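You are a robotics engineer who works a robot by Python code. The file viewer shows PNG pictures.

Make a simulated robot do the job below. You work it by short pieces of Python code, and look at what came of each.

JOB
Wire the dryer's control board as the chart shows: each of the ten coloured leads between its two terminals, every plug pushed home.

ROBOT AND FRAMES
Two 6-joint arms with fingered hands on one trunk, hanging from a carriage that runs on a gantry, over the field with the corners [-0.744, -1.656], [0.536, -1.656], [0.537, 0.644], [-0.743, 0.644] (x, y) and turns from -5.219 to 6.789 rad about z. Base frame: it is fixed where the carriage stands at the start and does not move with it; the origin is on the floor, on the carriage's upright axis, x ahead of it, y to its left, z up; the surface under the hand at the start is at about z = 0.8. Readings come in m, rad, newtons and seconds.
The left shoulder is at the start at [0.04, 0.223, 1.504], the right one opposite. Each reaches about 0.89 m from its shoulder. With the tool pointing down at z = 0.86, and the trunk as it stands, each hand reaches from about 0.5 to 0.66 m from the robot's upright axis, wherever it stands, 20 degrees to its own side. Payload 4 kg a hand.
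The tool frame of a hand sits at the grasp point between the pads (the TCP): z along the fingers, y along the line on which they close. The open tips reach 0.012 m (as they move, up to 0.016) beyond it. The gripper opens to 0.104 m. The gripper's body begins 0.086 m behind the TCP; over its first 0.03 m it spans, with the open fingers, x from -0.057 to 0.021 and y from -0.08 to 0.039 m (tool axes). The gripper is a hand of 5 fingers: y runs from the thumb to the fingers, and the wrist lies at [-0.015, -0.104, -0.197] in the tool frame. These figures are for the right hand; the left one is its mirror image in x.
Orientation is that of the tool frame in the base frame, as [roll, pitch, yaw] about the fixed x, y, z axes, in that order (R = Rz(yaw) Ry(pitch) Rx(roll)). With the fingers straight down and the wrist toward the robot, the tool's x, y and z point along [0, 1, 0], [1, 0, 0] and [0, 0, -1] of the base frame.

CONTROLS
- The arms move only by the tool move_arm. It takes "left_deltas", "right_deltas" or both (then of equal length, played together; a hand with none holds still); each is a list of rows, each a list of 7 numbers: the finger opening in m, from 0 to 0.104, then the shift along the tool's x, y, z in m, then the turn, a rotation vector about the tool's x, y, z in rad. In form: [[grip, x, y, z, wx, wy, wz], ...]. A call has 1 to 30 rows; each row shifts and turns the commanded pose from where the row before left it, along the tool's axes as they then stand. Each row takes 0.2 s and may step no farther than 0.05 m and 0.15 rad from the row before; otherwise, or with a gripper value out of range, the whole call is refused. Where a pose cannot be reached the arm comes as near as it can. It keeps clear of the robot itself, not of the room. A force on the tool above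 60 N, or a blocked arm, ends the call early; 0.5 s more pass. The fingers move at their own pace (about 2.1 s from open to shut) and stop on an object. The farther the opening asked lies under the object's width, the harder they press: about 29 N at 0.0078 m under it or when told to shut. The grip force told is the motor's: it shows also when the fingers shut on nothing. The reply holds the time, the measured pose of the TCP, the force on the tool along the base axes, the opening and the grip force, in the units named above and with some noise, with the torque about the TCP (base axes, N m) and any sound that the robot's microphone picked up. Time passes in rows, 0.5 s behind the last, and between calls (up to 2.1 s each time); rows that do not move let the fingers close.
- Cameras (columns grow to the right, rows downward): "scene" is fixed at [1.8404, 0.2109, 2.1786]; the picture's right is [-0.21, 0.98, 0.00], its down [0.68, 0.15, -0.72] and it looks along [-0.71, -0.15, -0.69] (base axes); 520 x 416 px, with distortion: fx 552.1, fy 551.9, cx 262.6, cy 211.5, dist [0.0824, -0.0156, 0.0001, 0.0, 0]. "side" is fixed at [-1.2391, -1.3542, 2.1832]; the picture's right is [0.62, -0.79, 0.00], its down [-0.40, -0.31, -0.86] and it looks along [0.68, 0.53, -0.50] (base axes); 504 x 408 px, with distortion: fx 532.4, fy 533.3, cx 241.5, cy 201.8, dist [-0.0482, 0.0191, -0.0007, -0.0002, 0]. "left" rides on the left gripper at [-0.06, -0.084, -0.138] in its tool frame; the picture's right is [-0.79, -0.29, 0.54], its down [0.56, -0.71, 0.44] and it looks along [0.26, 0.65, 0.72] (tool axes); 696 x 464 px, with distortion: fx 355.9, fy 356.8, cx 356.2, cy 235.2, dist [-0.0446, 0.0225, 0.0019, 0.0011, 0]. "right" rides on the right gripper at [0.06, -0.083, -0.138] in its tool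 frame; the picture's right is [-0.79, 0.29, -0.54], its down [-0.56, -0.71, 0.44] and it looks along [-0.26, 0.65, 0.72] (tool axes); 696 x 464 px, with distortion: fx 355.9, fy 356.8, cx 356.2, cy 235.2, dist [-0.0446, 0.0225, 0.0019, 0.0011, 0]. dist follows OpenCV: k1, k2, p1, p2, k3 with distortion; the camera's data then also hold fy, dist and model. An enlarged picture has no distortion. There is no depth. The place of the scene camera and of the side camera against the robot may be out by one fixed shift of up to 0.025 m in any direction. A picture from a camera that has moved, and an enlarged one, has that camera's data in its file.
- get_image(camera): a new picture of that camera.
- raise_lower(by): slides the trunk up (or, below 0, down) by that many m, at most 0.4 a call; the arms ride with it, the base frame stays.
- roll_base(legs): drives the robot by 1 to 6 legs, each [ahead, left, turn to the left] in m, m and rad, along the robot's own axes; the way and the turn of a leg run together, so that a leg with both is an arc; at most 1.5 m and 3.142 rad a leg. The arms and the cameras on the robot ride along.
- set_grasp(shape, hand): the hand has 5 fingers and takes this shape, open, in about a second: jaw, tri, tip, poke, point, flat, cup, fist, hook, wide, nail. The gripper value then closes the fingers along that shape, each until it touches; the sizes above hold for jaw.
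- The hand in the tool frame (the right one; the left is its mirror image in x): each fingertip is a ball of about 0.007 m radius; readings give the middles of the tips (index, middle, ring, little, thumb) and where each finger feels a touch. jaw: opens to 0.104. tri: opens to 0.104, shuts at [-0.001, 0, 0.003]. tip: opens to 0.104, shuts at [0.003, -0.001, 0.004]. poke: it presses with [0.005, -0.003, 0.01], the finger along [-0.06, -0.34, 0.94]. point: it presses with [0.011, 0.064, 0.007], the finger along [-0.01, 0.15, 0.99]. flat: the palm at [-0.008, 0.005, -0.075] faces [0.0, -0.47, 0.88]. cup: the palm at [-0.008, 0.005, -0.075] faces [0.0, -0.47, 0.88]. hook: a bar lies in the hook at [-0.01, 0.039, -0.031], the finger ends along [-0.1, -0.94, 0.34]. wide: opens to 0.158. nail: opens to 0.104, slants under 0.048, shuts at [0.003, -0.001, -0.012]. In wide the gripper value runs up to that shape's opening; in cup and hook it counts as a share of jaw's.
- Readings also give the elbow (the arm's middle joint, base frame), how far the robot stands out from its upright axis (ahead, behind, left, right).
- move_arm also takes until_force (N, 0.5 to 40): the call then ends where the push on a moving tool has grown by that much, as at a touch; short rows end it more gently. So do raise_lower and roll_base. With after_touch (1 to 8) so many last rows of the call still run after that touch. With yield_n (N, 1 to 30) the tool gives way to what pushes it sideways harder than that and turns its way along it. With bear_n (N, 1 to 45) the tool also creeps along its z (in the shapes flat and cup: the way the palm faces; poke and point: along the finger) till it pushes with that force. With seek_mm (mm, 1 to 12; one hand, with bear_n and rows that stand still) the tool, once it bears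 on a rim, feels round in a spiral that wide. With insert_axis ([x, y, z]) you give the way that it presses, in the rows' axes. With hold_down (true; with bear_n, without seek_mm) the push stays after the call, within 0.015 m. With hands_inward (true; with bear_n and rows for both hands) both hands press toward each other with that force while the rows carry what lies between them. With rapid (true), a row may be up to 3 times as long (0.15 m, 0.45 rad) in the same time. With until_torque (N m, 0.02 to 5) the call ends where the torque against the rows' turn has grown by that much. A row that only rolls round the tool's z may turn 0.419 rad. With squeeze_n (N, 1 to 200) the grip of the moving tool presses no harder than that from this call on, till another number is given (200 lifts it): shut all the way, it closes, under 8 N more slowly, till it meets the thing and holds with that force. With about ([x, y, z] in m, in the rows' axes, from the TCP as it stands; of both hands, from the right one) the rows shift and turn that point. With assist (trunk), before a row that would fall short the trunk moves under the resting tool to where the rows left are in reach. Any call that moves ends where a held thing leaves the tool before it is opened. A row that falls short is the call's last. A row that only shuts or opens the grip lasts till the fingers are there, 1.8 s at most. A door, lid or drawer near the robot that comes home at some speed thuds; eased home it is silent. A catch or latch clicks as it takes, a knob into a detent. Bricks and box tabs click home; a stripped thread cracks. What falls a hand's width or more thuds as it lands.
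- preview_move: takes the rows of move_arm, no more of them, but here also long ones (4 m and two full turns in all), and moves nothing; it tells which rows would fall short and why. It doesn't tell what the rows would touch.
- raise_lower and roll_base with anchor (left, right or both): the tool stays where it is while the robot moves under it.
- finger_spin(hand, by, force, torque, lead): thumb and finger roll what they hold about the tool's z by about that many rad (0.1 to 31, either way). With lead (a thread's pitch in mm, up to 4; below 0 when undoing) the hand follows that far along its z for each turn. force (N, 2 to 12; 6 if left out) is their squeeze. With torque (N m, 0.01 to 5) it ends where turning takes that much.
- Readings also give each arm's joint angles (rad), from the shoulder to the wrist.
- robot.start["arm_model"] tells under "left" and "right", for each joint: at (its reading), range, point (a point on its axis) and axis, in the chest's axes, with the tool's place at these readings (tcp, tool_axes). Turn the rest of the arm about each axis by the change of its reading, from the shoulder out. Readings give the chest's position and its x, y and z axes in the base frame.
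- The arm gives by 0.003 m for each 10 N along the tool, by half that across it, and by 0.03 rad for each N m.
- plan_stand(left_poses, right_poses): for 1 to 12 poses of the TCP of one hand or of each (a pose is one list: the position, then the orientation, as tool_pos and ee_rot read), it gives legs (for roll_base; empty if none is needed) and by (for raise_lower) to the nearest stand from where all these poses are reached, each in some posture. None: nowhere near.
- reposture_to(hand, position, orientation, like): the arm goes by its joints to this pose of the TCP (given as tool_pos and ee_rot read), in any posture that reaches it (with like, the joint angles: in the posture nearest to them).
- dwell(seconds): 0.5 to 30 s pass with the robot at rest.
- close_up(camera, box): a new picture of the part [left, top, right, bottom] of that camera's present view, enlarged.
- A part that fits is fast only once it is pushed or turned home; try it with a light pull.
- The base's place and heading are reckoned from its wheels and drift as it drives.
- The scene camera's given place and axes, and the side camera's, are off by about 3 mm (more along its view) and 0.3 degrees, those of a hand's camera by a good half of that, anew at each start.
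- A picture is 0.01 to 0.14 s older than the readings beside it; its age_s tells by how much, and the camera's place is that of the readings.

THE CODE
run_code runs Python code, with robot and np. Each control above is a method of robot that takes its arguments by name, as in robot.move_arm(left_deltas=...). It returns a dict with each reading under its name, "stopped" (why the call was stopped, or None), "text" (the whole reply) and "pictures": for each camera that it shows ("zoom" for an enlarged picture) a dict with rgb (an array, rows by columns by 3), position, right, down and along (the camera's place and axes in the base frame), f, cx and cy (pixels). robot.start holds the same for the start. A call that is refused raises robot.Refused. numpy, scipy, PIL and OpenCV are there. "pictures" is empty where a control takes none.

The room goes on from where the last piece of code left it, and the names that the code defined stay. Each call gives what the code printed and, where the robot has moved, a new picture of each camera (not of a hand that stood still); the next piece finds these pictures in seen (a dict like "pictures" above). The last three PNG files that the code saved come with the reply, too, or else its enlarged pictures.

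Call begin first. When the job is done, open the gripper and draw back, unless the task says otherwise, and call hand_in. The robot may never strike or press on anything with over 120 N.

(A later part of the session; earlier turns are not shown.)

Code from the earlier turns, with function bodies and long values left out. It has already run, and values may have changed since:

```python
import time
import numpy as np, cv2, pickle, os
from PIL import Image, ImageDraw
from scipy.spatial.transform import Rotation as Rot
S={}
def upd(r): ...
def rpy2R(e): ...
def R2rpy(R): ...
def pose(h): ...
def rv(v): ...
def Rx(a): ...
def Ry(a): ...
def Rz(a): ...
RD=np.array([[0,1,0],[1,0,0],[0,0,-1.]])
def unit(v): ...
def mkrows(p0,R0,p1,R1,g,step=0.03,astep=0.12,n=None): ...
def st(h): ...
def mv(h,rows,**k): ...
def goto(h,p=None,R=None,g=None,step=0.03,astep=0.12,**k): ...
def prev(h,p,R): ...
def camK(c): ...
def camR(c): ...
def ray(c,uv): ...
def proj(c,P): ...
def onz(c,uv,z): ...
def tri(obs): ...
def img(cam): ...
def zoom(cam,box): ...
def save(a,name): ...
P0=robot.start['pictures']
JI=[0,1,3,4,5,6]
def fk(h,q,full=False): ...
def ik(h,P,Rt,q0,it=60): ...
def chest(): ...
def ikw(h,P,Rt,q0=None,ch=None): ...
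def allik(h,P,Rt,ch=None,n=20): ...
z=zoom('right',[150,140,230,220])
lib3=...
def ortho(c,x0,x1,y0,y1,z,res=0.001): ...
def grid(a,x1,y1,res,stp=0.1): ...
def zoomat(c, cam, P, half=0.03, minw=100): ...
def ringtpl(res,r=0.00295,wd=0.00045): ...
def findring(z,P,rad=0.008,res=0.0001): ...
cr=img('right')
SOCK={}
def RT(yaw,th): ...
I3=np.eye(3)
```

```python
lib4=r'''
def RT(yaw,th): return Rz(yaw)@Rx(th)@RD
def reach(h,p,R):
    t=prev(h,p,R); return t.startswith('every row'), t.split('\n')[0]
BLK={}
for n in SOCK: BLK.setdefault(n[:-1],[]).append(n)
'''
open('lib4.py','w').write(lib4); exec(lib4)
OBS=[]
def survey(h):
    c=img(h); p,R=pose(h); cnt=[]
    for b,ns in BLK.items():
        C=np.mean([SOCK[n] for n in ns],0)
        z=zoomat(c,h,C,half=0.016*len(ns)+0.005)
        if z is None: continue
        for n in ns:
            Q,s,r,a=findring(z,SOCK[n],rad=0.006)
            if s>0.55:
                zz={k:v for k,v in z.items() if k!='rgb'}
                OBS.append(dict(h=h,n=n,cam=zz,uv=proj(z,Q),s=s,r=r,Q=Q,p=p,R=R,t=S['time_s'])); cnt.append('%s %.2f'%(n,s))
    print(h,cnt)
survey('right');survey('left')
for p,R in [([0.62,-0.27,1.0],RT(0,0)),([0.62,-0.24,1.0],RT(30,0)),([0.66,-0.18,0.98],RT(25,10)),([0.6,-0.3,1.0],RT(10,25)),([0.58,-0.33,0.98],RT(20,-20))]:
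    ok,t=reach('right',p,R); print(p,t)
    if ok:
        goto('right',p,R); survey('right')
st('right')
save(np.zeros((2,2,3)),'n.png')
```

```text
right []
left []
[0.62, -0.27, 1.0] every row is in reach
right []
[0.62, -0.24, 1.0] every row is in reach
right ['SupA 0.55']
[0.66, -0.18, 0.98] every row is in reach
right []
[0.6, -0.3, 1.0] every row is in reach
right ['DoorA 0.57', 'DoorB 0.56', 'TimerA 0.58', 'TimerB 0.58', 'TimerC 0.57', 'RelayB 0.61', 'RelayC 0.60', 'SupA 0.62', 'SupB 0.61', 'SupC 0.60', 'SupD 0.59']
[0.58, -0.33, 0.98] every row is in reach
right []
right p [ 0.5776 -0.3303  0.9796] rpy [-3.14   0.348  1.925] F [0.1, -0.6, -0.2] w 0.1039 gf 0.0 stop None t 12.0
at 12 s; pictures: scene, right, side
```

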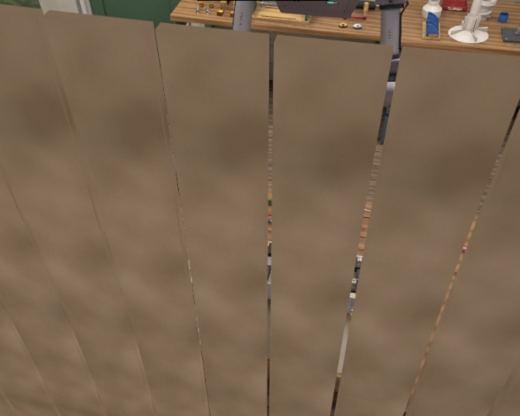

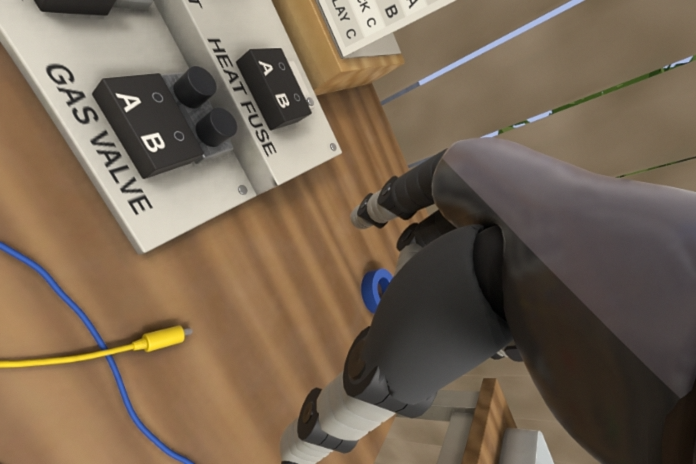

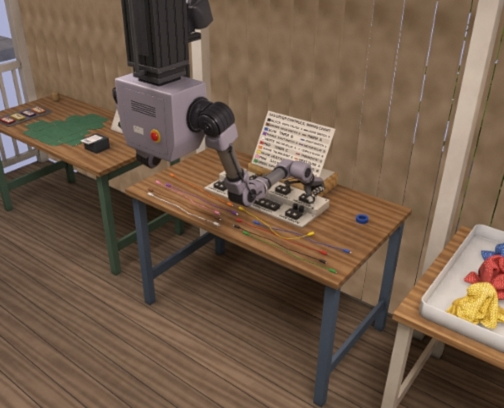

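```python
c=img('right'); print(S['right_elbow'])
tiles=[]
for n in ['GasA','GasB','FuseA','FuseB']:
    z=zoomat(c,'right',SOCK[n],0.02)
    Q,s,r,a=findring(z,SOCK[n],0.006); print(n,Q,s,r); tiles.append(a)
save(np.hstack(tiles),'a.png')
z=zoom('right',[110,305,210,372]); save(z['rgb'],'b.png')
z=zoom('right',[90,55,250,180]); save(z['rgb'],'c.png')
```

```text
[0.155, -0.2472, 1.1782]
GasA [ 0.6488 -0.1657  0.834 ] 0.5075106620788574 0.0032
GasB [ 0.6489 -0.1977  0.834 ] 0.503289520740509 0.0032
FuseA [ 0.7731 -0.1646  0.864 ] 0.47222429513931274 0.0032
FuseB [ 0.7731 -0.1972  0.864 ] 0.48758193850517273 0.0032
at 12 s; pictures: a.png, b.png, c.png
```

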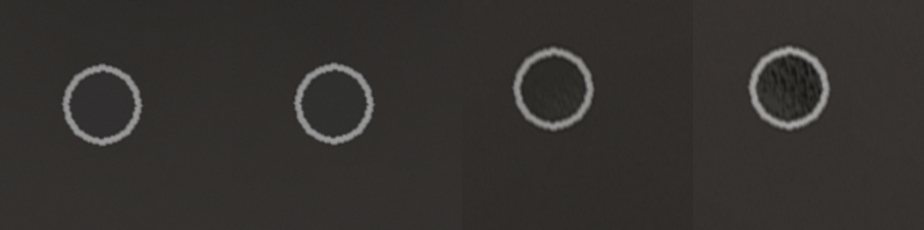

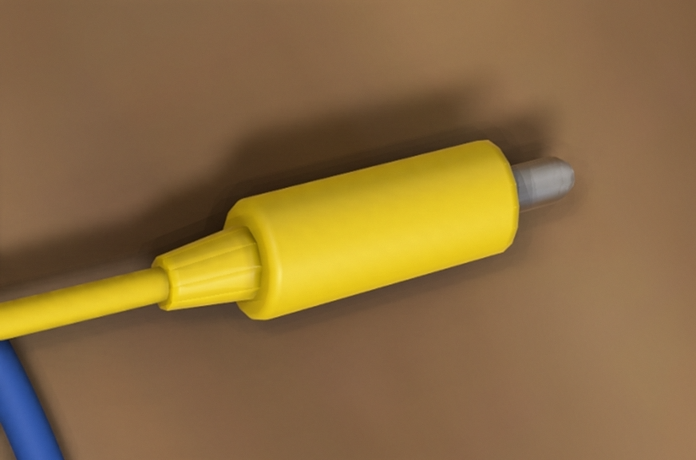

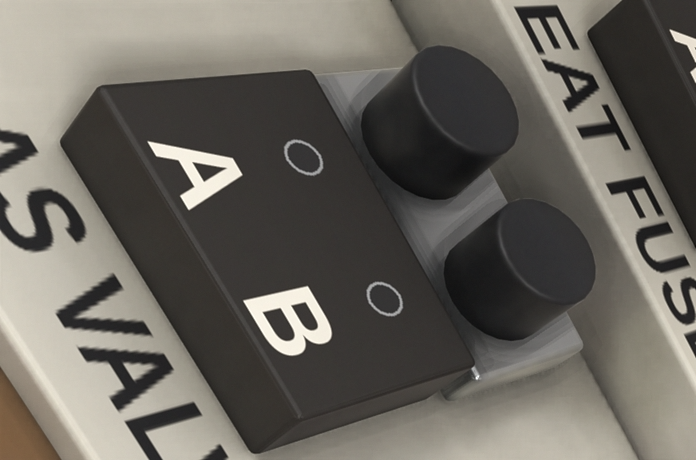

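```python
lib5=r'''
def findring(z,P,rad=0.008,res=0.0001):
    m=rad+0.0055
    a=ortho(z,P[0]-m,P[0]+m,P[1]-m,P[1]+m,P[2],res)
    g=cv2.cvtColor(a,cv2.COLOR_RGB2GRAY).astype(np.float32)
    best=None
    for r in (0.00355,0.00365,0.00375):
        n=int(0.0052/res); gg=np.arange(-n,n+1)*res; D=np.hypot(*np.meshgrid(gg,gg))
        T=np.exp(-((D-r)/0.0004)**2).astype(np.float32)
        M=cv2.matchTemplate(g,T,cv2.TM_CCOEFF_NORMED)
        _,s,_,loc=cv2.minMaxLoc(M)
        if best is None or s>best[0]: best=(s,loc,r,n)
    s,loc,r,n=best
    Q=np.array([P[0]+m-(loc[1]+n)*res,P[1]+m-(loc[0]+n)*res,P[2]])
    return Q,s,r,a
'''
open('lib5.py','w').write(lib5); exec(lib5)
OBS=[]
survey('right');survey('left')
for p,R in [([0.6,-0.3,1.0],RT(10,25)),([0.66,-0.18,0.98],RT(25,10)),([0.62,-0.24,1.0],RT(30,0)),([0.62,-0.27,1.0],RT(0,0)),([0.62,-0.2,1.05],RT(0,30)),([0.55,-0.35,1.15],RD)]:
    ok,t=reach('right',p,R); print(p,t)
    if ok:
        goto('right',p,R); survey('right')
for p,R in [([0.6,0.3,1.0],RT(-10,-25)),([0.66,0.2,0.98],RT(-25,-10)),([0.62,0.24,1.0],RT(-30,0)),([0.62,0.27,1.0],RT(0,0)),([0.62,0.2,1.05],RT(0,-30)),([0.58,0.33,0.98],RT(-20,20)),([0.55,0.35,1.15],RD)]:
    ok,t=reach('left',p,R); print(p,t)
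    if ok:
        goto('left',p,R); survey('left')
print(S['chest position'],S['robot x, y, heading'])
save(np.zeros((8,8,3)),'n.png')
```

```text
right ['FuseA 0.98', 'FuseB 0.97', 'GasA 0.96', 'GasB 0.96']
left ['DoorA 0.98', 'DoorB 0.98', 'TimerA 0.96', 'TimerB 0.96', 'TimerC 0.95', 'ThermoA 0.98', 'ThermoB 0.97', 'StartA 0.96', 'StartB 0.96', 'RelayA 0.97', 'RelayB 0.97', 'RelayC 0.97']
[0.6, -0.3, 1.0] every row is in reach
right ['DoorA 0.94', 'DoorB 0.93', 'TimerA 0.98', 'TimerB 0.97', 'TimerC 0.97', 'ThermoA 0.61', 'ThermoB 0.92', 'FuseA 0.97', 'FuseB 0.97', 'RelayB 0.95', 'RelayC 0.94', 'SupA 0.93', 'SupB 0.93', 'SupC 0.93', 'SupD 0.95', 'GasA 0.92', 'GasB 0.92']
[0.66, -0.18, 0.98] every row is in reach
right ['TimerA 0.97', 'TimerB 0.96', 'TimerC 0.97', 'ThermoA 0.97', 'ThermoB 0.97', 'FuseA 0.97', 'RelayA 0.91', 'RelayB 0.91', 'RelayC 0.90', 'SupA 0.91', 'SupB 0.91', 'SupC 0.91', 'SupD 0.91', 'GasA 0.88', 'GasB 0.87']
[0.62, -0.24, 1.0] every row is in reach
right ['TimerB 0.97', 'TimerC 0.97', 'ThermoA 0.97', 'ThermoB 0.97', 'FuseA 0.97', 'FuseB 0.97', 'RelayB 0.97', 'RelayC 0.97', 'SupA 0.97', 'SupB 0.94', 'SupC 0.96', 'SupD 0.96', 'GasA 0.95', 'GasB 0.95']
[0.62, -0.27, 1.0] every row is in reach
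right ['ThermoA 0.96', 'ThermoB 0.96', 'FuseA 0.95', 'FuseB 0.95', 'GasA 0.89', 'GasB 0.88']
[0.62, -0.2, 1.05] every row is in reach
right ['DoorA 0.97', 'DoorB 0.97', 'TimerA 0.97', 'TimerB 0.97', 'TimerC 0.97', 'ThermoA 0.97', 'ThermoB 0.96', 'FuseA 0.95', 'FuseB 0.94', 'RelayA 0.92', 'RelayB 0.92', 'RelayC 0.91', 'SupA 0.91', 'SupB 0.92', 'SupC 0.91', 'SupD 0.92', 'GasA 0.90']
[0.55, -0.35, 1.15] every row is in reach
right ['ThermoA 0.97', 'ThermoB 0.97', 'FuseA 0.94', 'FuseB 0.95', 'GasA 0.92', 'GasB 0.92']
[0.6, 0.3, 1.0] every row is in reach
left ['DoorA 0.75', 'DoorB 0.74', 'TimerA 0.99', 'TimerB 0.99', 'TimerC 0.99', 'ThermoA 0.98', 'ThermoB 0.98', 'FuseA 0.97', 'FuseB 0.88', 'StartB 0.93', 'RelayA 0.95', 'RelayB 0.96', 'RelayC 0.96', 'SupA 0.95', 'SupB 0.94', 'SupC 0.94', 'SupD 0.93']
[0.66, 0.2, 0.98] every row is in reach
left ['TimerA 0.98', 'TimerB 0.98', 'TimerC 0.98', 'ThermoA 0.98', 'ThermoB 0.98', 'FuseA 0.97', 'FuseB 0.98', 'RelayA 0.92', 'RelayB 0.92', 'RelayC 0.92', 'SupA 0.91', 'SupB 0.90', 'SupC 0.90', 'SupD 0.89']
[0.62, 0.24, 1.0] every row is in reach
left ['TimerA 0.98', 'TimerB 0.98', 'TimerC 0.98', 'ThermoA 0.99', 'ThermoB 0.98', 'StartB 0.96', 'RelayA 0.98', 'RelayB 0.98', 'RelayC 0.98', 'SupA 0.95', 'SupB 0.97', 'SupC 0.97', 'SupD 0.96']
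[0.62, 0.27, 1.0] every row is in reach
left ['DoorA 0.98', 'DoorB 0.97', 'TimerA 0.97', 'TimerB 0.96', 'TimerC 0.96', 'StartA 0.89', 'StartB 0.90', 'RelayA 0.92', 'RelayB 0.92', 'RelayC 0.93']
[0.62, 0.2, 1.05] every row is in reach
left ['TimerA 0.97', 'TimerB 0.96', 'TimerC 0.96', 'ThermoA 0.98', 'ThermoB 0.98', 'FuseA 0.98', 'FuseB 0.96', 'StartA 0.90', 'StartB 0.59', 'RelayB 0.91', 'RelayC 0.92', 'SupA 0.94', 'SupB 0.92', 'SupC 0.91', 'SupD 0.91', 'GasA 0.89']
[0.58, 0.33, 0.98] every row is in reach
left ['DoorA 0.97', 'DoorB 0.98', 'TimerA 0.97', 'TimerB 0.98', 'StartA 0.97', 'StartB 0.95', 'RelayA 0.98', 'RelayB 0.97', 'RelayC 0.98']
[0.55, 0.35, 1.15] every row is in reach
left ['DoorA 0.95', 'DoorB 0.96', 'TimerA 0.96', 'TimerB 0.96', 'TimerC 0.96', 'StartA 0.94', 'StartB 0.94', 'RelayA 0.94', 'RelayB 0.95', 'RelayC 0.95']
[-0.0001, -0.0001, 1.5039] [0.0005, 0.0013, 0.003]
at 31 s; pictures: scene, right, left, side, n.png
```

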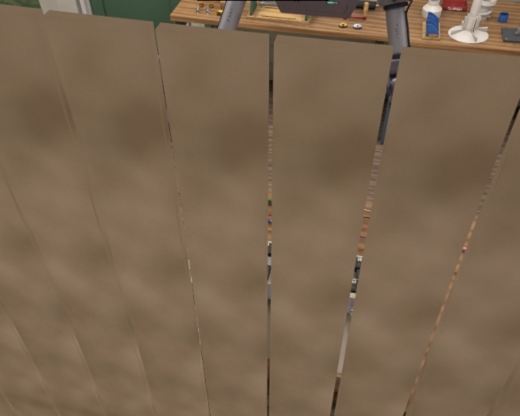

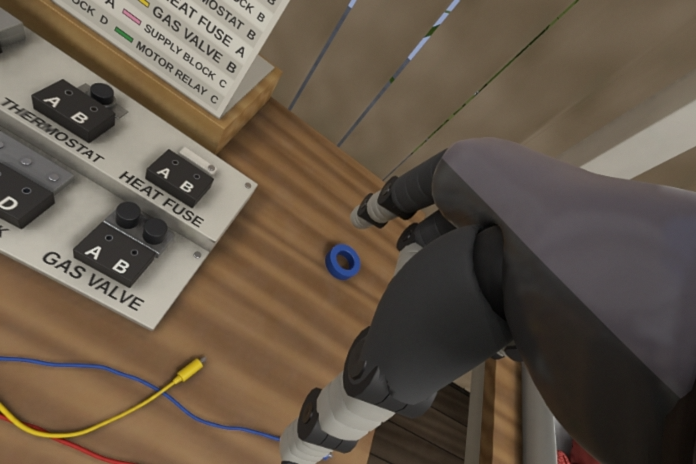

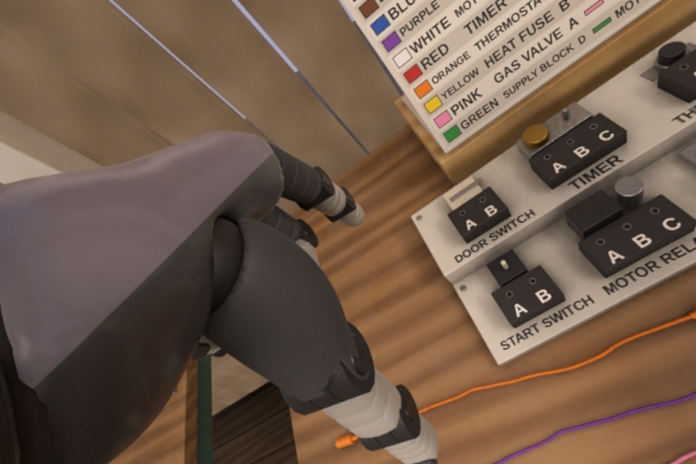

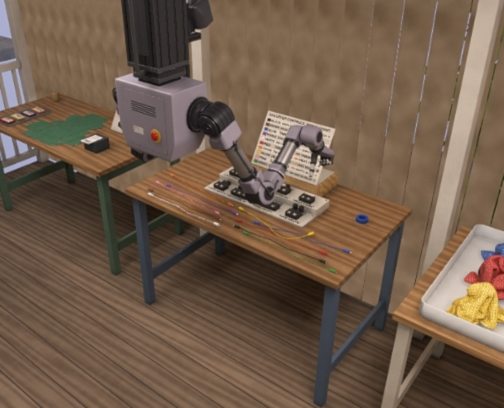

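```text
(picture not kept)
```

```python
from scipy.optimize import least_squares
names=list(SOCK)
O=[o for o in OBS if o['s']>0.85]
pickle.dump(OBS,open('obs.pkl','wb'))
# camera in tool frame as reported
for h in('left','right'):
    L=[(o['R'].T@(o['cam']['position']-o['p']),Rot.from_matrix(o['R'].T@camR(o['cam'])).as_rotvec()) for o in O if o['h']==h]
    L=np.array(L); print(h,L.mean(0),L.std(0))
def res(x,perview=False):
    P=x[:60].reshape(20,3); out=[]
    for o in O:
        k=60+(0 if o['h']=='left' else 6); c=o['cam']; Rc=camR(c)
        pos=c['position']+Rc@x[k:k+3]; Rn=Rc@rv(x[k+3:k+6])
        X=Rn.T@(P[names.index(o['n'])]-pos)
        m=np.array([(o['uv'][0]-c['cx'])/c['f'],(o['uv'][1]-c['cy'])/c['f']])
        out+=list((X[:2]/X[2]-m)*X[2]*1000)
    out+=list(x[60:63]/0.002*0.2)+list(x[66:69]/0.002*0.2)+list(x[63:66]/0.003*0.2)+list(x[69:72]/0.003*0.2)
    return np.array(out)
x0=np.r_[np.array([SOCK[n] for n in names]).ravel(),np.zeros(12)]
print('before',res(x0)[:-12].std())
sol=least_squares(res,x0,x_scale=0.001,loss='soft_l1',f_scale=0.3)
print('after',res(sol.x)[:-12].std())
for n,p in zip(names,sol.x[:60].reshape(20,3)):print(n,p)
print(sol.x[60:].reshape(4,3)*1000)
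e=res(sol.x)[:-12].reshape(-1,2)
ts=sorted(set((o['h'],tuple(o['p'].round(2)),round(o['t'])) for o in O))
for t in ts:
    i=[j for j,o in enumerate(O) if (o['h'],tuple(o['p'].round(2)),round(o['t']))==t]
    print(t,len(i),e[i].mean(0).round(2),e[i].std(0).round(2))
```

```text
left [[-0.0595 -0.0838 -0.138 ]
 [-0.6127 -0.8281 -2.4577]] [[0.0006 0.0009 0.0009]
 [0.0018 0.0015 0.0017]]
right [[ 0.0606 -0.0825 -0.1376]
 [-0.6111  0.8287  2.4583]] [[0.0007 0.0007 0.0007]
 [0.0011 0.0012 0.001 ]]
before 1.595587239699868
after 0.5807242195882362
DoorA [0.7664 0.2842 0.8697]
DoorB [0.7664 0.2524 0.8697]
TimerA [0.7662 0.1563 0.8694]
TimerB [0.7662 0.1245 0.8694]
TimerC [0.7661 0.0926 0.8696]
ThermoA [ 0.7662 -0.0193  0.8688]
ThermoB [ 0.766  -0.0511  0.869 ]
FuseA [ 0.7658 -0.1639  0.869 ]
FuseB [ 0.7657 -0.1957  0.8691]
StartA [0.647  0.2944 0.8389]
StartB [0.6477 0.2626 0.8371]
RelayA [0.6469 0.1762 0.8382]
RelayB [0.6468 0.1445 0.8381]
RelayC [0.6467 0.1127 0.8382]
SupA [0.6463 0.0284 0.8381]
SupB [ 0.6462 -0.0035  0.8381]
SupC [ 0.6462 -0.0353  0.8382]
SupD [ 0.646  -0.0672  0.8383]
GasA [ 0.6458 -0.1634  0.8377]
GasB [ 0.6455 -0.1952  0.8382]
[[-3.0193 -0.8456  2.6501]
 [-1.2988  8.235   2.3775]
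 [-2.2985 -1.9999 -3.0506]
 [-4.0714  2.0585  3.219 ]]
('left', (np.float64(0.54), np.float64(0.31), np.float64(1.13)), 12) 12 [-0.65 -0.46] [0.3  0.25]
('left', (np.float64(0.55), np.float64(0.35), np.float64(1.15)), 31) 10 [0.25 1.33] [0.08 0.27]
('left', (np.float64(0.58), np.float64(0.33), np.float64(0.98)), 30) 9 [ 0.27 -0.08] [0.29 0.17]
('left', (np.float64(0.6), np.float64(0.3), np.float64(1.0)), 23) 15 [0.09 0.04] [0.2  0.17]
('left', (np.float64(0.62), np.float64(0.2), np.float64(1.05)), 28) 15 [ 0.33 -0.12] [0.19 0.12]
('left', (np.float64(0.62), np.float64(0.24), np.float64(1.0)), 25) 13 [-0.6   0.35] [0.07 0.26]
('left', (np.float64(0.62), np.float64(0.27), np.float64(1.0)), 26) 10 [-0.04  0.68] [0.09 0.27]
('left', (np.float64(0.66), np.float64(0.2), np.float64(0.98)), 24) 14 [-0.06 -0.95] [0.24 0.42]
('right', (np.float64(0.55), np.float64(-0.35), np.float64(1.15)), 21) 6 [-1.14 -0.24] [0.14 0.07]
('right', (np.float64(0.58), np.float64(-0.33), np.float64(0.98)), 12) 4 [ 0.17 -1.06] [0.05 0.13]
('right', (np.float64(0.6), np.float64(-0.3), np.float64(1.0)), 14) 16 [0.74 0.42] [0.26 0.5 ]
('right', (np.float64(0.62), np.float64(-0.27), np.float64(1.0)), 18) 6 [0.19 0.16] [0.2  0.26]
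('right', (np.float64(0.62), np.float64(-0.24), np.float64(1.0)), 16) 14 [-0.48  0.45] [0.28 0.46]
('right', (np.float64(0.62), np.float64(-0.2), np.float64(1.05)), 19) 17 [-0.05  0.1 ] [0.24 0.26]
('right', (np.float64(0.66), np.float64(-0.18), np.float64(0.98)), 15) 15 [ 0.   -0.84] [0.08 0.39]
at 31 s; pictures: none, as the robot has not moved
```

```python
MN={}
for h in('left','right'):
    L=np.array([(o['R'].T@(o['cam']['position']-o['p']),Rot.from_matrix(o['R'].T@camR(o['cam'])).as_rotvec()) for o in O if o['h']==h]).mean(0)
    MN[h]=(L[0],rv(L[1]))
def res2(x):
    P=x[:60].reshape(20,3); out=[]
    for o in O:
        k=60+(0 if o['h']=='left' else 6); c=o['cam']; Rc=o['R']@MN[o['h']][1]
        pos=o['p']+o['R']@MN[o['h']][0]+Rc@x[k:k+3]; Rn=Rc@rv(x[k+3:k+6])
        X=Rn.T@(P[names.index(o['n'])]-pos)
        m=np.array([(o['uv'][0]-c['cx'])/c['f'],(o['uv'][1]-c['cy'])/c['f']])
        out+=list((X[:2]/X[2]-m)*X[2]*1000)
    out+=list(x[60:63]/0.002*0.2)+list(x[66:69]/0.002*0.2)+list(x[63:66]/0.003*0.2)+list(x[69:72]/0.003*0.2)
    return np.array(out)
sol2=least_squares(res2,x0,x_scale=0.001,loss='soft_l1',f_scale=0.3)
print('after',res2(sol2.x)[:-12].std())
print(sol2.x[:60].reshape(20,3)[[0,4,8,9,14,19]]);print(sol2.x[60:].reshape(4,3)*1000)
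for i in range(4):
    c=img('right'); print(c['position'],c['along'],S['right_tool_pos'],S['right_ee_rot'],S['time_s'])
r=robot.get_image(camera='right'); print(r.keys())
```

```text
after 0.6444471905145306
[[ 0.7661  0.2847  0.87  ]
 [ 0.7665  0.0926  0.8695]
 [ 0.7664 -0.1957  0.8694]
 [ 0.6475  0.2953  0.8365]
 [ 0.6468  0.0282  0.8375]
 [ 0.6468 -0.1952  0.8366]]
[[-1.224   2.2937  1.1516]
 [ 5.8658  1.95    1.1277]
 [-0.7915 -0.8964 -1.4901]
 [-1.1221 -2.0577  3.7931]]
[ 0.4673 -0.2901  1.2894] [ 0.6435 -0.258  -0.7207] [0.5497, -0.351, 1.1511] [-3.139, -0.005, 1.563] 31.2
[ 0.4673 -0.2901  1.2894] [ 0.6435 -0.258  -0.7207] [0.5497, -0.351, 1.1511] [-3.139, -0.005, 1.563] 31.2
[ 0.4673 -0.2901  1.2894] [ 0.6435 -0.258  -0.7207] [0.5497, -0.351, 1.1511] [-3.139, -0.005, 1.563] 31.2
[ 0.4673 -0.2901  1.2894] [ 0.6435 -0.258  -0.7207] [0.5497, -0.351, 1.1511] [-3.139, -0.005, 1.563] 31.2
dict_keys(['stopped', 'text', 'taken', 'pictures'])
at 31 s; pictures: none, as the robot has not moved
```

```python
for i in range(6):
    r=upd(robot.dwell(seconds=0.5)); c=img('right')
    print(c['position'],c['along'],S['right_tool_pos'],S['right_ee_rot'],S['right_wrist_force'],S['time_s'],S['right_joint angles'])
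for i in range(4):
    r=mv('right',[[0.104,0,0,0,0,0,0]]); c=r['pictures'].get('right') or img('right')
    print(c['position'],c['along'],S['right_tool_pos'],S['right_ee_rot'],S['right_wrist_force'],S['time_s'],S['right_joint angles'])
print(r['text'])
```

```text
[ 0.4668 -0.2895  1.2887] [ 0.6443 -0.2582 -0.7198] [0.5498, -0.3508, 1.1511] [-3.139, -0.005, 1.563] [0.3, 0.1, -0.8] 31.7 [0.305, 0.286, 0.0, 1.864, 0.269, -1.513, 0.091]
[ 0.4668 -0.2894  1.2887] [ 0.6443 -0.2582 -0.7199] [0.5498, -0.3507, 1.1511] [-3.139, -0.005, 1.563] [1.0, -0.3, 0.0] 32.2 [0.305, 0.286, 0.0, 1.864, 0.269, -1.513, 0.091]
[ 0.4668 -0.2895  1.2887] [ 0.6443 -0.2582 -0.7199] [0.5498, -0.3507, 1.1511] [-3.139, -0.005, 1.563] [0.2, 0.5, -0.6] 32.7 [0.305, 0.286, 0.0, 1.864, 0.269, -1.513, 0.091]
[ 0.4668 -0.2895  1.2887] [ 0.6443 -0.2582 -0.7199] [0.5498, -0.3508, 1.1511] [-3.139, -0.005, 1.563] [0.2, 1.2, -0.7] 33.2 [0.305, 0.286, 0.0, 1.864, 0.269, -1.513, 0.091]
[ 0.4668 -0.2895  1.2887] [ 0.6443 -0.2582 -0.7199] [0.5498, -0.3508, 1.1511] [-3.139, -0.005, 1.563] [-1.2, 0.4, 0.2] 33.7 [0.305, 0.286, 0.0, 1.864, 0.269, -1.513, 0.091]
[ 0.4668 -0.2895  1.2887] [ 0.6443 -0.2582 -0.7199] [0.5498, -0.3508, 1.1511] [-3.139, -0.005, 1.563] [-0.1, -0.3, -0.8] 34.2 [0.305, 0.286, 0.0, 1.864, 0.269, -1.513, 0.091]
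[ 0.4668 -0.2895  1.2887] [ 0.6443 -0.2582 -0.7199] [0.5498, -0.3508, 1.1511] [-3.139, -0.005, 1.563] [-0.1, -0.5, 0.6] 34.5 [0.305, 0.286, 0.0, 1.864, 0.269, -1.513, 0.091]
[ 0.4668 -0.2895  1.2887] [ 0.6443 -0.2582 -0.7199] [0.5498, -0.3507, 1.1511] [-3.139, -0.005, 1.563] [-0.4, -0.5, 0.3] 34.8 [0.305, 0.286, 0.0, 1.864, 0.269, -1.513, 0.091]
[ 0.4668 -0.2895  1.2887] [ 0.6443 -0.2582 -0.7199] [0.5498, -0.3508, 1.1511] [-3.139, -0.005, 1.563] [0.2, 0.0, -0.2] 35.1 [0.305, 0.286, 0.0, 1.864, 0.269, -1.513, 0.091]
[ 0.4668 -0.2895  1.2887] [ 0.6443 -0.2582 -0.7199] [0.5498, -0.3508, 1.1511] [-3.139, -0.005, 1.563] [0.0, 0.3, -0.2] 35.4 [0.305, 0.286, 0.0, 1.864, 0.269, -1.513, 0.091]
time_s: 35.4
left_tool_pos: [0.5485, 0.3478, 1.1483]
left_ee_rot: [3.131, -0.001, 1.577]
left_wrist_force: [-0.2, 1.0, -0.4]
left_mean force: [-0.15, 0.08, -0.08]
left_ft_torque: [-0.04, -0.03, 0.01]
left_gripper_width: 0.099
left_grasp_force: 0.0
left_shape: tip
left_fingertips: [[-0.0111, 0.0566, 0.0026], [0.0094, -0.0049, -0.0465], [0.0261, -0.0068, -0.0546], [0.0414, -0.0106, -0.0614], [0.0007, -0.0603, 0.0016]]
left_joint angles: [0.295, 0.278, 0.0, 1.871, 0.255, -1.499, 0.087]
left_elbow: [0.1665, 0.317, 1.1963]
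right_tool_pos: [0.5498, -0.3508, 1.1511]
right_ee_rot: [-3.139, -0.005, 1.563]
right_wrist_force: [0.0, 0.3, -0.2]
right_mean force: [-0.38, 0.35, -0.16]
right_ft_torque: [-0.01, 0.06, 0.02]
right_gripper_width: 0.1039
right_grasp_force: 0.0
right_shape: tip
right_fingertips: [[0.011, 0.0576, 0.0035], [-0.01, -0.0034, -0.0469], [-0.026, -0.0074, -0.0553], [-0.0425, -0.0107, -0.0619], [-0.0003, -0.0597, 0.0018]]
right_joint angles: [0.305, 0.286, 0.0, 1.864, 0.269, -1.513, 0.091]
right_elbow: [0.1704, -0.3199, 1.1969]
right joints allow a turn about the tool's z of: [1.745, -1.571]
trunk travel left (down, up): [-0.757, 0.043]
robot x, y, heading: [0.0005, 0.0013, 0.003]
stands out: [0.617, 0.094, 0.411, 0.413]
chest position: [-0.0, 0.0, 1.5039]
chest axes: [[1.0, 0.0, 0.0], [0.0, 1.0, 0.0], [0.0, 0.0, 1.0]]
at 35 s; pictures: scene, side
```

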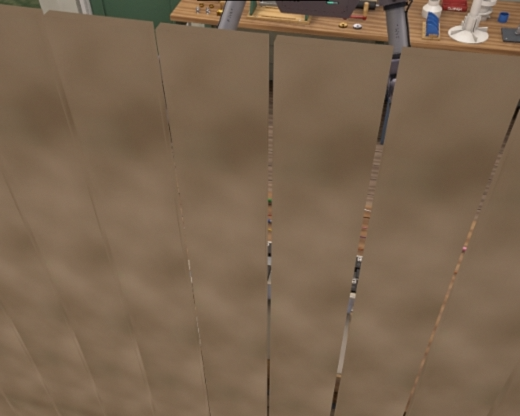

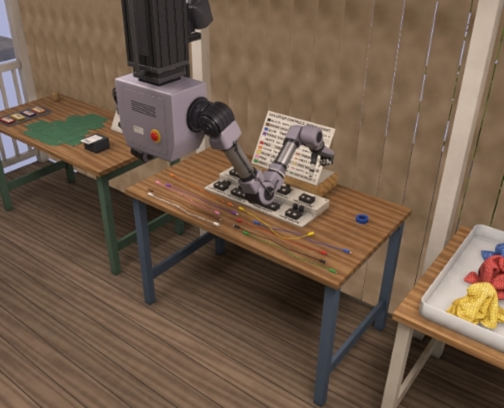

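```python
views=sorted(set((o['h'],round(o['t'],1)) for o in O)); blks=list(BLK)
def board(x):
    xb,zb,xf,zf,yaw,pitch=x[:6]; out={}
    for i,b in enumerate(blks):
        for j,n in enumerate(BLK[b]):
            y=x[6+i]-j*pitch
            out[n]=np.array([(xb if i<4 else xf)-yaw*y,y,zb if i<4 else zf])
    return out
def res3(x):
    B=board(x); out=[]
    for o in O:
        k=14+(0 if o['h']=='left' else 6); c=o['cam']; v=26+6*views.index((o['h'],round(o['t'],1)))
        Rc0=camR(c); Rc1=o['R']@MN[o['h']][1]
        Rc=Rc0@rv(0.5*Rot.from_matrix(Rc0.T@Rc1).as_rotvec())
        pos=0.5*(c['position']+o['p']+o['R']@MN[o['h']][0])+Rc@x[k:k+3]+x[v:v+3]; Rn=Rc@rv(x[k+3:k+6]+x[v+3:v+6])
        X=Rn.T@(B[o['n']]-pos)
        m=np.array([(o['uv'][0]-c['cx'])/c['f'],(o['uv'][1]-c['cy'])/c['f']])
        out+=list((X[:2]/X[2]-m)*X[2]/0.00012)
    pr=list(x[14:17]/0.0017)+list(x[20:23]/0.0017)+list(x[17:20]/0.003)+list(x[23:26]/0.003)+[(x[5]-0.032)/0.00002]
    V=x[26:].reshape(-1,6); pr+=list((V[:,:3]/0.0006).ravel())+list((V[:,3:]/0.0015).ravel())
    return np.array(out+pr)
x0=np.r_[0.766,0.869,0.647,0.838,0,0.032,[SOCK[BLK[b][0]][1] for b in blks],np.zeros(12+6*len(views))]
s3=least_squares(res3,x0,x_scale=0.001,loss='soft_l1',max_nfev=15)
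print(res3(s3.x)[:2*len(O)].std()*0.12,'mm'); print(s3.x[:14]); print(s3.x[14:26].reshape(4,3)*1000); print(s3.x[26:].reshape(-1,6).std(0)*1000)
SOCK=board(s3.x)
CORR={'left':(s3.x[14:17],rv(s3.x[17:20])),'right':(s3.x[20:23],rv(s3.x[23:26]))}
MNT={h:(MN[h][0]+MN[h][1]@CORR[h][0],MN[h][1]@CORR[h][1]) for h in MN}
print(MNT)
pickle.dump((SOCK,MN,CORR,MNT),open('cal.pkl','wb'))
for p,R in [([0.58,-0.15,1.1],RT(0,0)),([0.6,-0.1,1.1],RT(0,40))]:
    print(reach('right',p,R))
print(reach('left',[0.5,0.15,1.12],RT(-30,-30)))
```

```text
0.042344175656056506 mm
[ 0.767   0.8688  0.647   0.8368  0.0007  0.032   0.2844  0.1555 -0.0205 -0.1654  0.2944  0.1754  0.0265 -0.1655]
[[-0.3093  0.2191  0.39  ]
 [ 1.2175  1.0068  0.9347]
 [ 0.9187  0.5038 -1.5544]
 [ 1.1014 -1.4443  1.2581]]
[0.4859 0.4191 0.3565 0.349  0.3814 0.5369]
{'left': (array([-0.0591, -0.0836, -0.1378]), array([[-0.7884,  0.5592,  0.2564],
       [-0.2896, -0.7051,  0.6473],
       [ 0.5427,  0.4361,  0.7178]])), 'right': (array([ 0.06  , -0.0836, -0.139 ]), array([[-0.7904, -0.5569, -0.2551],
       [ 0.2883, -0.7057,  0.6472],
       [-0.5404,  0.438 ,  0.7184]]))}
(False, "right hand would fall short: row 4, 5 (row 4: the arm would meet the robot's body; short by 0.008 m and 0.0 rad; the last pose is in reach with the trunk moved by -0.3 m; with assist the robot looks for a place from which the rows are in reach)")
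(True, 'every row is in reach')
(True, 'every row is in reach')
at 35 s; pictures: scene, side
```

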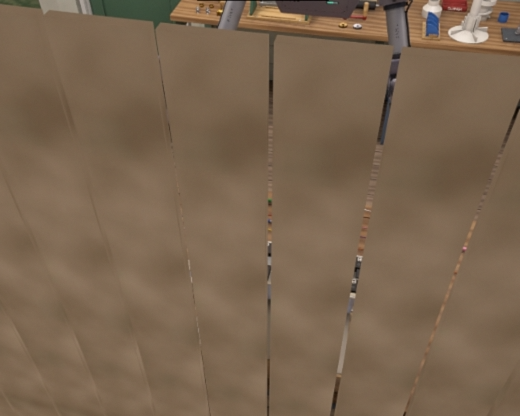

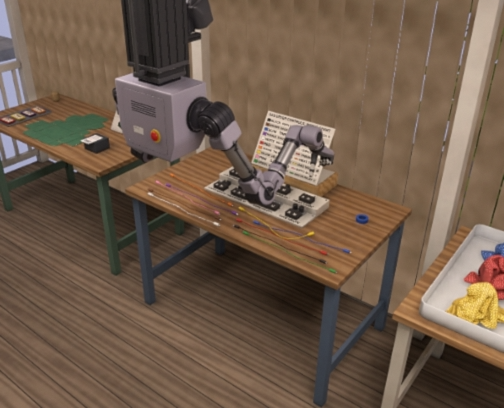

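```python
lib6=r'''
def camfor(h,p,R):
    c=dict(P0[h]); c.pop('rgb'); Rc=R@MNT[h][1]
    c.update(position=np.array(p)+R@MNT[h][0],right=Rc[:,0],down=Rc[:,1],along=Rc[:,2]); return c
def fix(c,h):
    # camera data with the mount correction, averaged with the tool reading
    p,R=pose(h); c=dict(c); Rc0=camR(c); Rc1=R@MN[h][1]
    Rc=Rc0@rv(0.5*Rot.from_matrix(Rc0.T@Rc1).as_rotvec())
    pos=0.5*(np.array(c['position'])+p+R@MN[h][0])+Rc@CORR[h][0]; Rc=Rc@CORR[h][1]
    c.update(position=pos,right=Rc[:,0],down=Rc[:,1],along=Rc[:,2]); return c
def img(cam):
    r=robot.get_image(camera=cam); c=r['pictures'][cam]
    return fix(c,cam) if cam in MN else c
def zoom(cam,box):
    r=robot.close_up(camera=cam,box=[int(round(b)) for b in box]); c=r['pictures']['zoom']
    return fix(c,cam) if cam in MN else c
def tips(h): return np.array(S[h+'_fingertips'])
'''
open('lib6.py','w').write(lib6); exec(lib6)
pr,Rr=np.array([0.62,-0.08,1.1]),RT(35,40)
print(reach('right',pr,Rr))
for pl,Rl in [([0.52,0.22,1.1],RT(-30,-45)),([0.52,0.22,1.1],RT(-45,-45)),([0.55,0.22,1.12],RT(-60,-30)),([0.55,0.22,1.1],RT(-30,-60))]:
    c=camfor('left',pl,Rl); print(c['position'],proj(c,pr),reach('left',pl,Rl))
goto('right',pr,Rr,g=0.013); goto('left',[0.52,0.22,1.1],RT(-45,-45),g=0.03)
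upd(robot.dwell(seconds=1))
st('right');st('left');print(tips('right'),tips('left'))
c=img('left'); z=zoomat(c,'left',pr+[-0.02,-0.04,0.04],0.11); save(z['rgb'],'a.png')
```

```text
(True, 'every row is in reach')
[0.4754 0.31   1.2392] [476.4052  98.763 ] (True, 'every row is in reach')
[0.5003 0.3185 1.2392] [405.2547  77.5373] (True, 'every row is in reach')
[0.5236 0.3013 1.2689] [361.2585  66.9025] (True, 'every row is in reach')
[0.5225 0.3396 1.22  ] [473.1247 156.5815] (True, 'every row is in reach')
right p [ 0.6174 -0.0781  1.0976] rpy [-3.141 -0.692  2.18 ] F [-0.2, 0.2, -0.7] w 0.0131 gf 0.0 stop None t 41.4
left p [0.5192 0.2217 1.1004] rpy [-3.139  0.79   0.784] F [0.6, 0.8, 0.0] w 0.0311 gf 0.0 stop None t 41.4
[[ 0.0075  0.0128  0.004 ]
 [-0.01   -0.0034 -0.0469]
 [-0.0259 -0.0075 -0.0552]
 [-0.0425 -0.0107 -0.0619]
 [ 0.0002 -0.0141  0.0038]] [[-0.0065  0.0208  0.0039]
 [ 0.0094 -0.0049 -0.0465]
 [ 0.0261 -0.0068 -0.0546]
 [ 0.0418 -0.0092 -0.0615]
 [-0.0003 -0.0227  0.0034]]
at 41 s; pictures: scene, right, left, side, a.png
```

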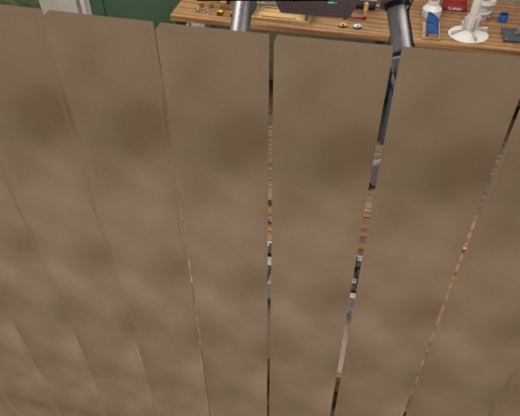

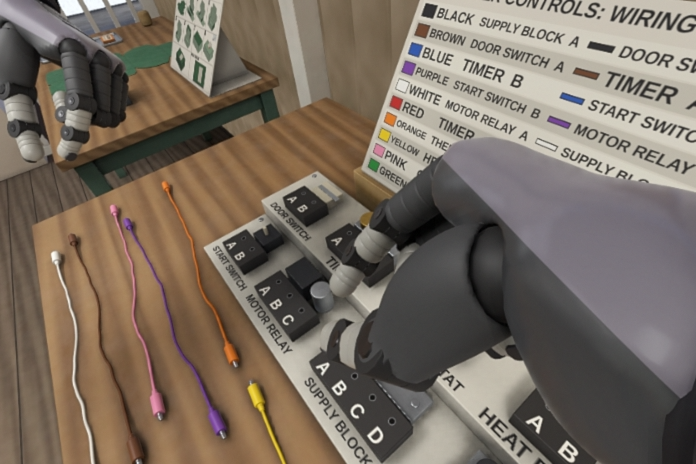

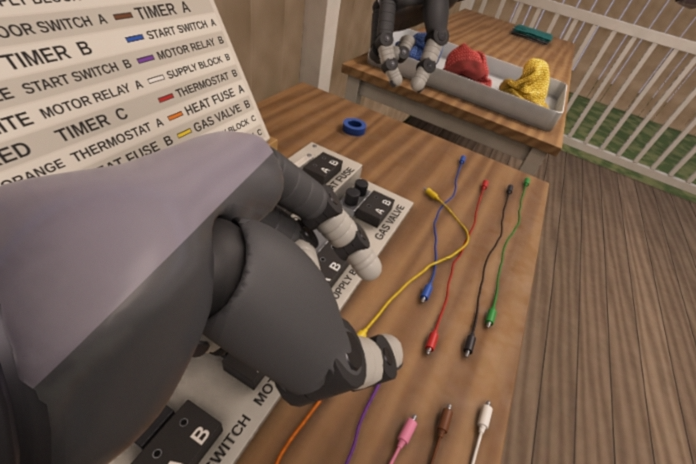

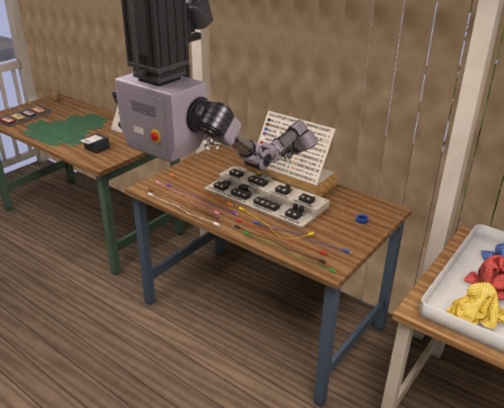

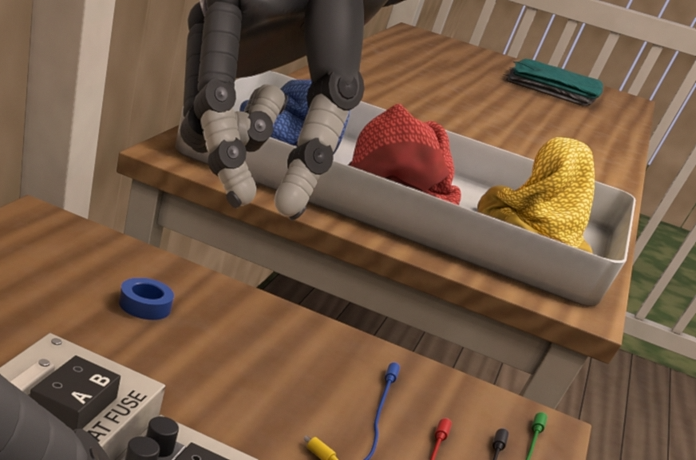

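```python
cl=img('left');cr=img('right')
P,e=tri([(cl,(431,352)),(cr,(136,452))]);print(P,e)
# purple inner plug, seen by both
zr=zoom('right',[180,395,270,455]); zl=zoom('left',[385,395,505,464])
zr2=zoom('right',[120,385,240,464])
Pp=onz(cr,(218,423),0.8065); print(Pp, onz(cr,(158,405),0.8065),onz(cl,(407,432),0.8065))
save(zl['rgb'],'a.png');save(zr2['rgb'],'b.png')
a=zoom('right',[365,0,696,200])['rgb']; b=zoom('left',[0,0,290,190])['rgb']
print(a.shape,b.shape)
save(np.vstack([a,b]),'c.png')
```

```text
[0.4423 0.0625 0.8678] [0.013 0.013]
[0.4938 0.0656 0.8065] [0.4416 0.1348 0.8065] [0.4392 0.1389 0.8065]
(460, 696, 3) (460, 696, 3)
at 41 s; pictures: a.png, b.png, c.png
```

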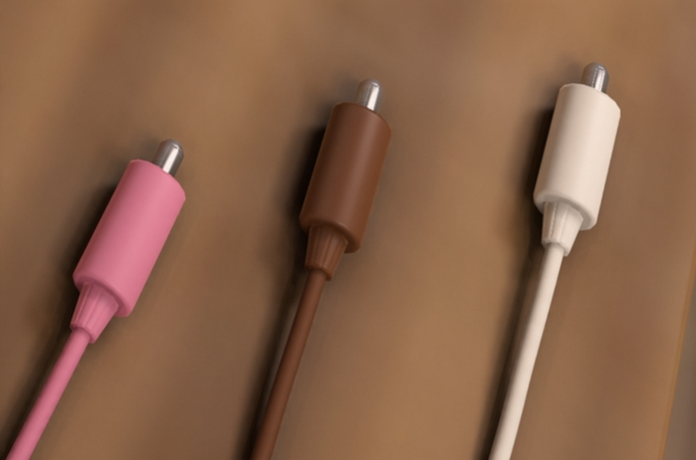

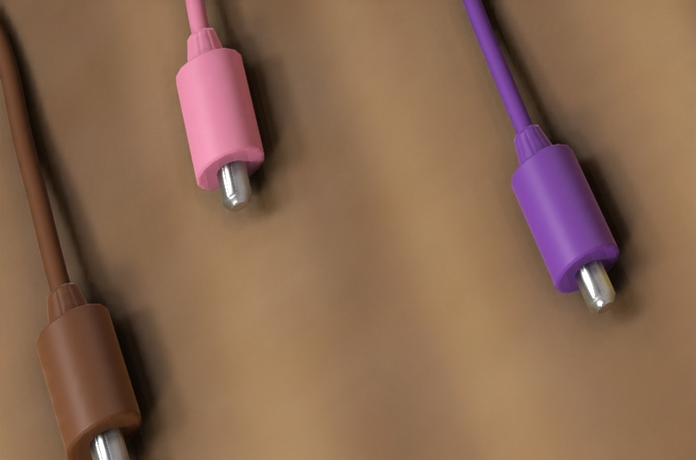

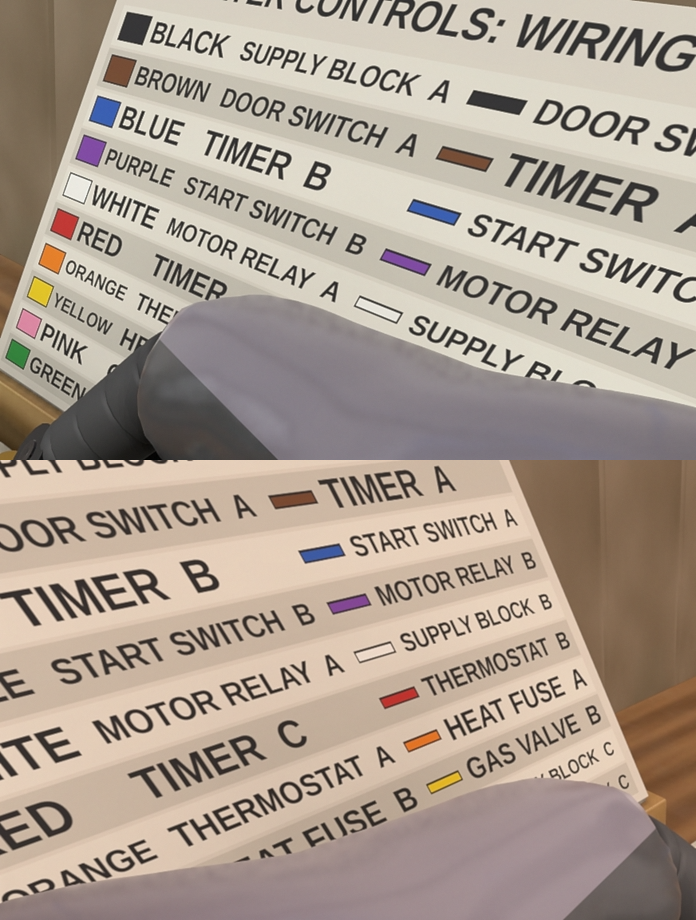

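```python
lib7=r'''
from scipy.optimize import minimize
from scipy.ndimage import map_coordinates
DIM=dict(rb=0.0065,Lb=0.028,rp=0.0024,Lp=0.010,rc0=0.004,rc1=0.0027,Lc=0.009)
_A=np.linspace(0,2*np.pi,28,endpoint=False); _CS=np.c_[np.cos(_A),np.sin(_A)]
def pj(c,P):
    X=(P-c['position'])@np.array([c['right'],c['down'],c['along']]).T
    if 'dist' in c: return np.atleast_2d(proj(c,P))
    return X[:,:2]/X[:,2:]*c['f']+[c['cx'],c['cy']]
def hulls(c,C,u,D):
    # C = middle of the barrel, u = toward the pin
    a=np.cross(u,[0.3,0.5,0.81]); a/=np.linalg.norm(a); b=np.cross(u,a); E=_CS@np.array([a,b])
    ring=lambda s,r: C+u*s+r*E
    h=D['Lb']/2; bev=0.0006; t=h+D['Lp']-D['rp']
    parts=[np.vstack([ring(h,D['rb']-bev),ring(h-bev,D['rb']),ring(-h+bev,D['rb']),ring(-h,D['rb']-bev)]),
           np.vstack([ring(h,D['rp'])]+[ring(t+D['rp']*np.sin(k),D['rp']*np.cos(k)) for k in (0,0.5,1.0,1.4)]),
           np.vstack([ring(-h,D['rc0']),ring(-h-D['Lc'],D['rc1'])])]
    return [cv2.convexHull(pj(c,p).astype(np.float32))[:,0].astype(float) for p in parts]
def contour(c,C,u,D,N=(110,44,30)):
    Hs=hulls(c,C,u,D); out=[]; info=[]
    for H in Hs:
        e=np.roll(H,-1,0)-H; l=np.linalg.norm(e,axis=1)+1e-9; n=np.c_[e[:,1],-e[:,0]]/l[:,None]
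        if ((H-H.mean(0))*n).sum()<0:n=-n
        info.append((e,l,n))
    front=(c['position']-C)@u>DIM['Lb']/2
    for i,H in enumerate(Hs):
        e,l,n=info[i]; cum=np.r_[0,np.cumsum(l)]; s=(np.arange(N[i])+0.5)/N[i]*cum[-1]
        k=np.searchsorted(cum,s)-1; p=H[k]+e[k]*((s-cum[k])/l[k])[:,None]; keep=np.ones(len(p),bool)
        for j in range(3):
            if j==i or (i==1 and front and j==0) or (i==0 and j==1 and not front): continue
            nj=info[j][2]; keep&=((p@nj.T)-(Hs[j]*nj).sum(1)).max(1)>0.5
        out.append(np.c_[p,n[k],np.full(len(p),i)][keep])
    return np.vstack(out)
def prepimg(c,sig):
    lab=cv2.cvtColor(np.ascontiguousarray(c['rgb']).astype(np.uint8),cv2.COLOR_RGB2LAB).astype(np.float32)
    lab[...,0]=45*np.log(lab[...,0]+20); lab[...,1:]*=1.5
    return cv2.GaussianBlur(lab,(0,0),sig)
def escore(c,L,d,C,u,D,cap=25.):
    K=contour(c,C,u,D); p=K[:,:2];n=K[:,2:4]
    q=np.vstack([p+n*d,p-n*d]).astype(np.float32)
    v=cv2.remap(L,q[None,:,0].copy(),q[None,:,1].copy(),cv2.INTER_LINEAR,borderMode=cv2.BORDER_REPLICATE)[0]
    g=np.linalg.norm(v[:len(p)]-v[len(p):],axis=1)
    return np.mean(g/(g+cap))
def fitplug(cs,mk,x0,scale,starts=None,levels=(0.0012,0.0005,0.0002),pen=None):
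    # mk(x)->(C,u,D); levels = blur in m
    C,u,D=mk(np.array(x0,float)); pxm=[c['f']/np.linalg.norm(C-c['position']) for c in cs]
    scale=np.array(scale,float); cand=[np.array(x0,float)] if starts is None else [np.array(s,float) for s in starts]
    for li,lv in enumerate(levels):
        Ls=[prepimg(c,max(0.7,lv*k*0.7)) for c,k in zip(cs,pxm)]
        def f(x):
            C,u,D=mk(x)
            return -np.mean([escore(c,L,max(1.2,lv*k),C,u,D) for c,L,k in zip(cs,Ls,pxm)])+(pen(x) if pen else 0)
        if li==0 and len(cand)>6: cand=sorted(cand,key=f)[:6]
        rs=[]
        for x in cand:
            sx=np.vstack([np.zeros(len(x)),np.eye(len(x))])*(lv/0.001)
            r=minimize(lambda y:f(x+y*scale),np.zeros(len(x)),method='Nelder-Mead',options=dict(initial_simplex=sx,xatol=0.02*lv/0.001+0.005,fatol=1e-4,maxfev=90*len(x)))
            rs.append((r.fun,x+r.x*scale))
        rs.sort(key=lambda a:a[0]); cand=[a[1] for a in rs[:3 if li==0 else 2]]
    return cand[0],-rs[0][0]
def overlay(c,C,u,D=None,pts=(),col=(0,255,255)):
    a=np.ascontiguousarray(c['rgb']).astype(np.uint8).copy()
    if C is not None:
        for p in contour(c,C,u,D or DIM): cv2.circle(a,(int(round(p[0])),int(round(p[1]))),1,col,-1)
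    for P in pts:
        p=np.atleast_2d(proj(c,P))[0]; cv2.drawMarker(a,(int(round(p[0])),int(round(p[1]))),(255,0,255),cv2.MARKER_CROSS,12,1)
    return a
'''
open('lib7.py','w').write(lib7); exec(lib7)
T,e=tri([(zl,(171,150)),(zr2,(236,197))]); B,e2=tri([(zl,(84,331)),(zr2,(199,32))]); print(T,e,B,e2,np.linalg.norm(T-B))
u0=unit(T-B); C0=T-u0*0.0216
keys=['rb','Lb','rp','Lp','rc0','rc1','Lc']
def mk(x):
    return C0+x[:3],unit([np.cos(x[3]),np.sin(x[3]),x[4]]),dict(zip(keys,x[5:]))
t0=time.time()
x0=np.r_[0,0,0,np.arctan2(u0[1],u0[0]),0,[DIM[k] for k in keys]]
x,s=fitplug([zl,zr2],mk,x0,[.001,.001,.001,.05,.05,.0005,.001,.0003,.001,.0003,.0003,.001],levels=(0.0008,0.0004,0.0002,0.0002))
print(mk(x),s,time.time()-t0)
save(np.vstack([overlay(zl,*mk(x))[100:400,:350],overlay(zr2,*mk(x))[:250,:350]]).repeat(2,0).repeat(2,1),'a.png')
```

```text
[0.4381 0.1171 0.8054] [0.0007 0.0007] [0.4418 0.1584 0.8061] [0.001 0.001] 0.04138589265187472
(array([0.4404, 0.1373, 0.8042]), array([-0.0608, -0.9946,  0.0841]), {'rb': np.float64(0.0065289496717366655), 'Lb': np.float64(0.027245992811277223), 'rp': np.float64(0.0028498670537384307), 'Lp': np.float64(0.008071475464132507), 'rc0': np.float64(0.004968810196188202), 'rc1': np.float64(0.0024909856203770755), 'Lc': np.float64(0.010136916203096218)}) 0.3564518988132477 3.2857506275177
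at 41 s; pictures: a.png
```

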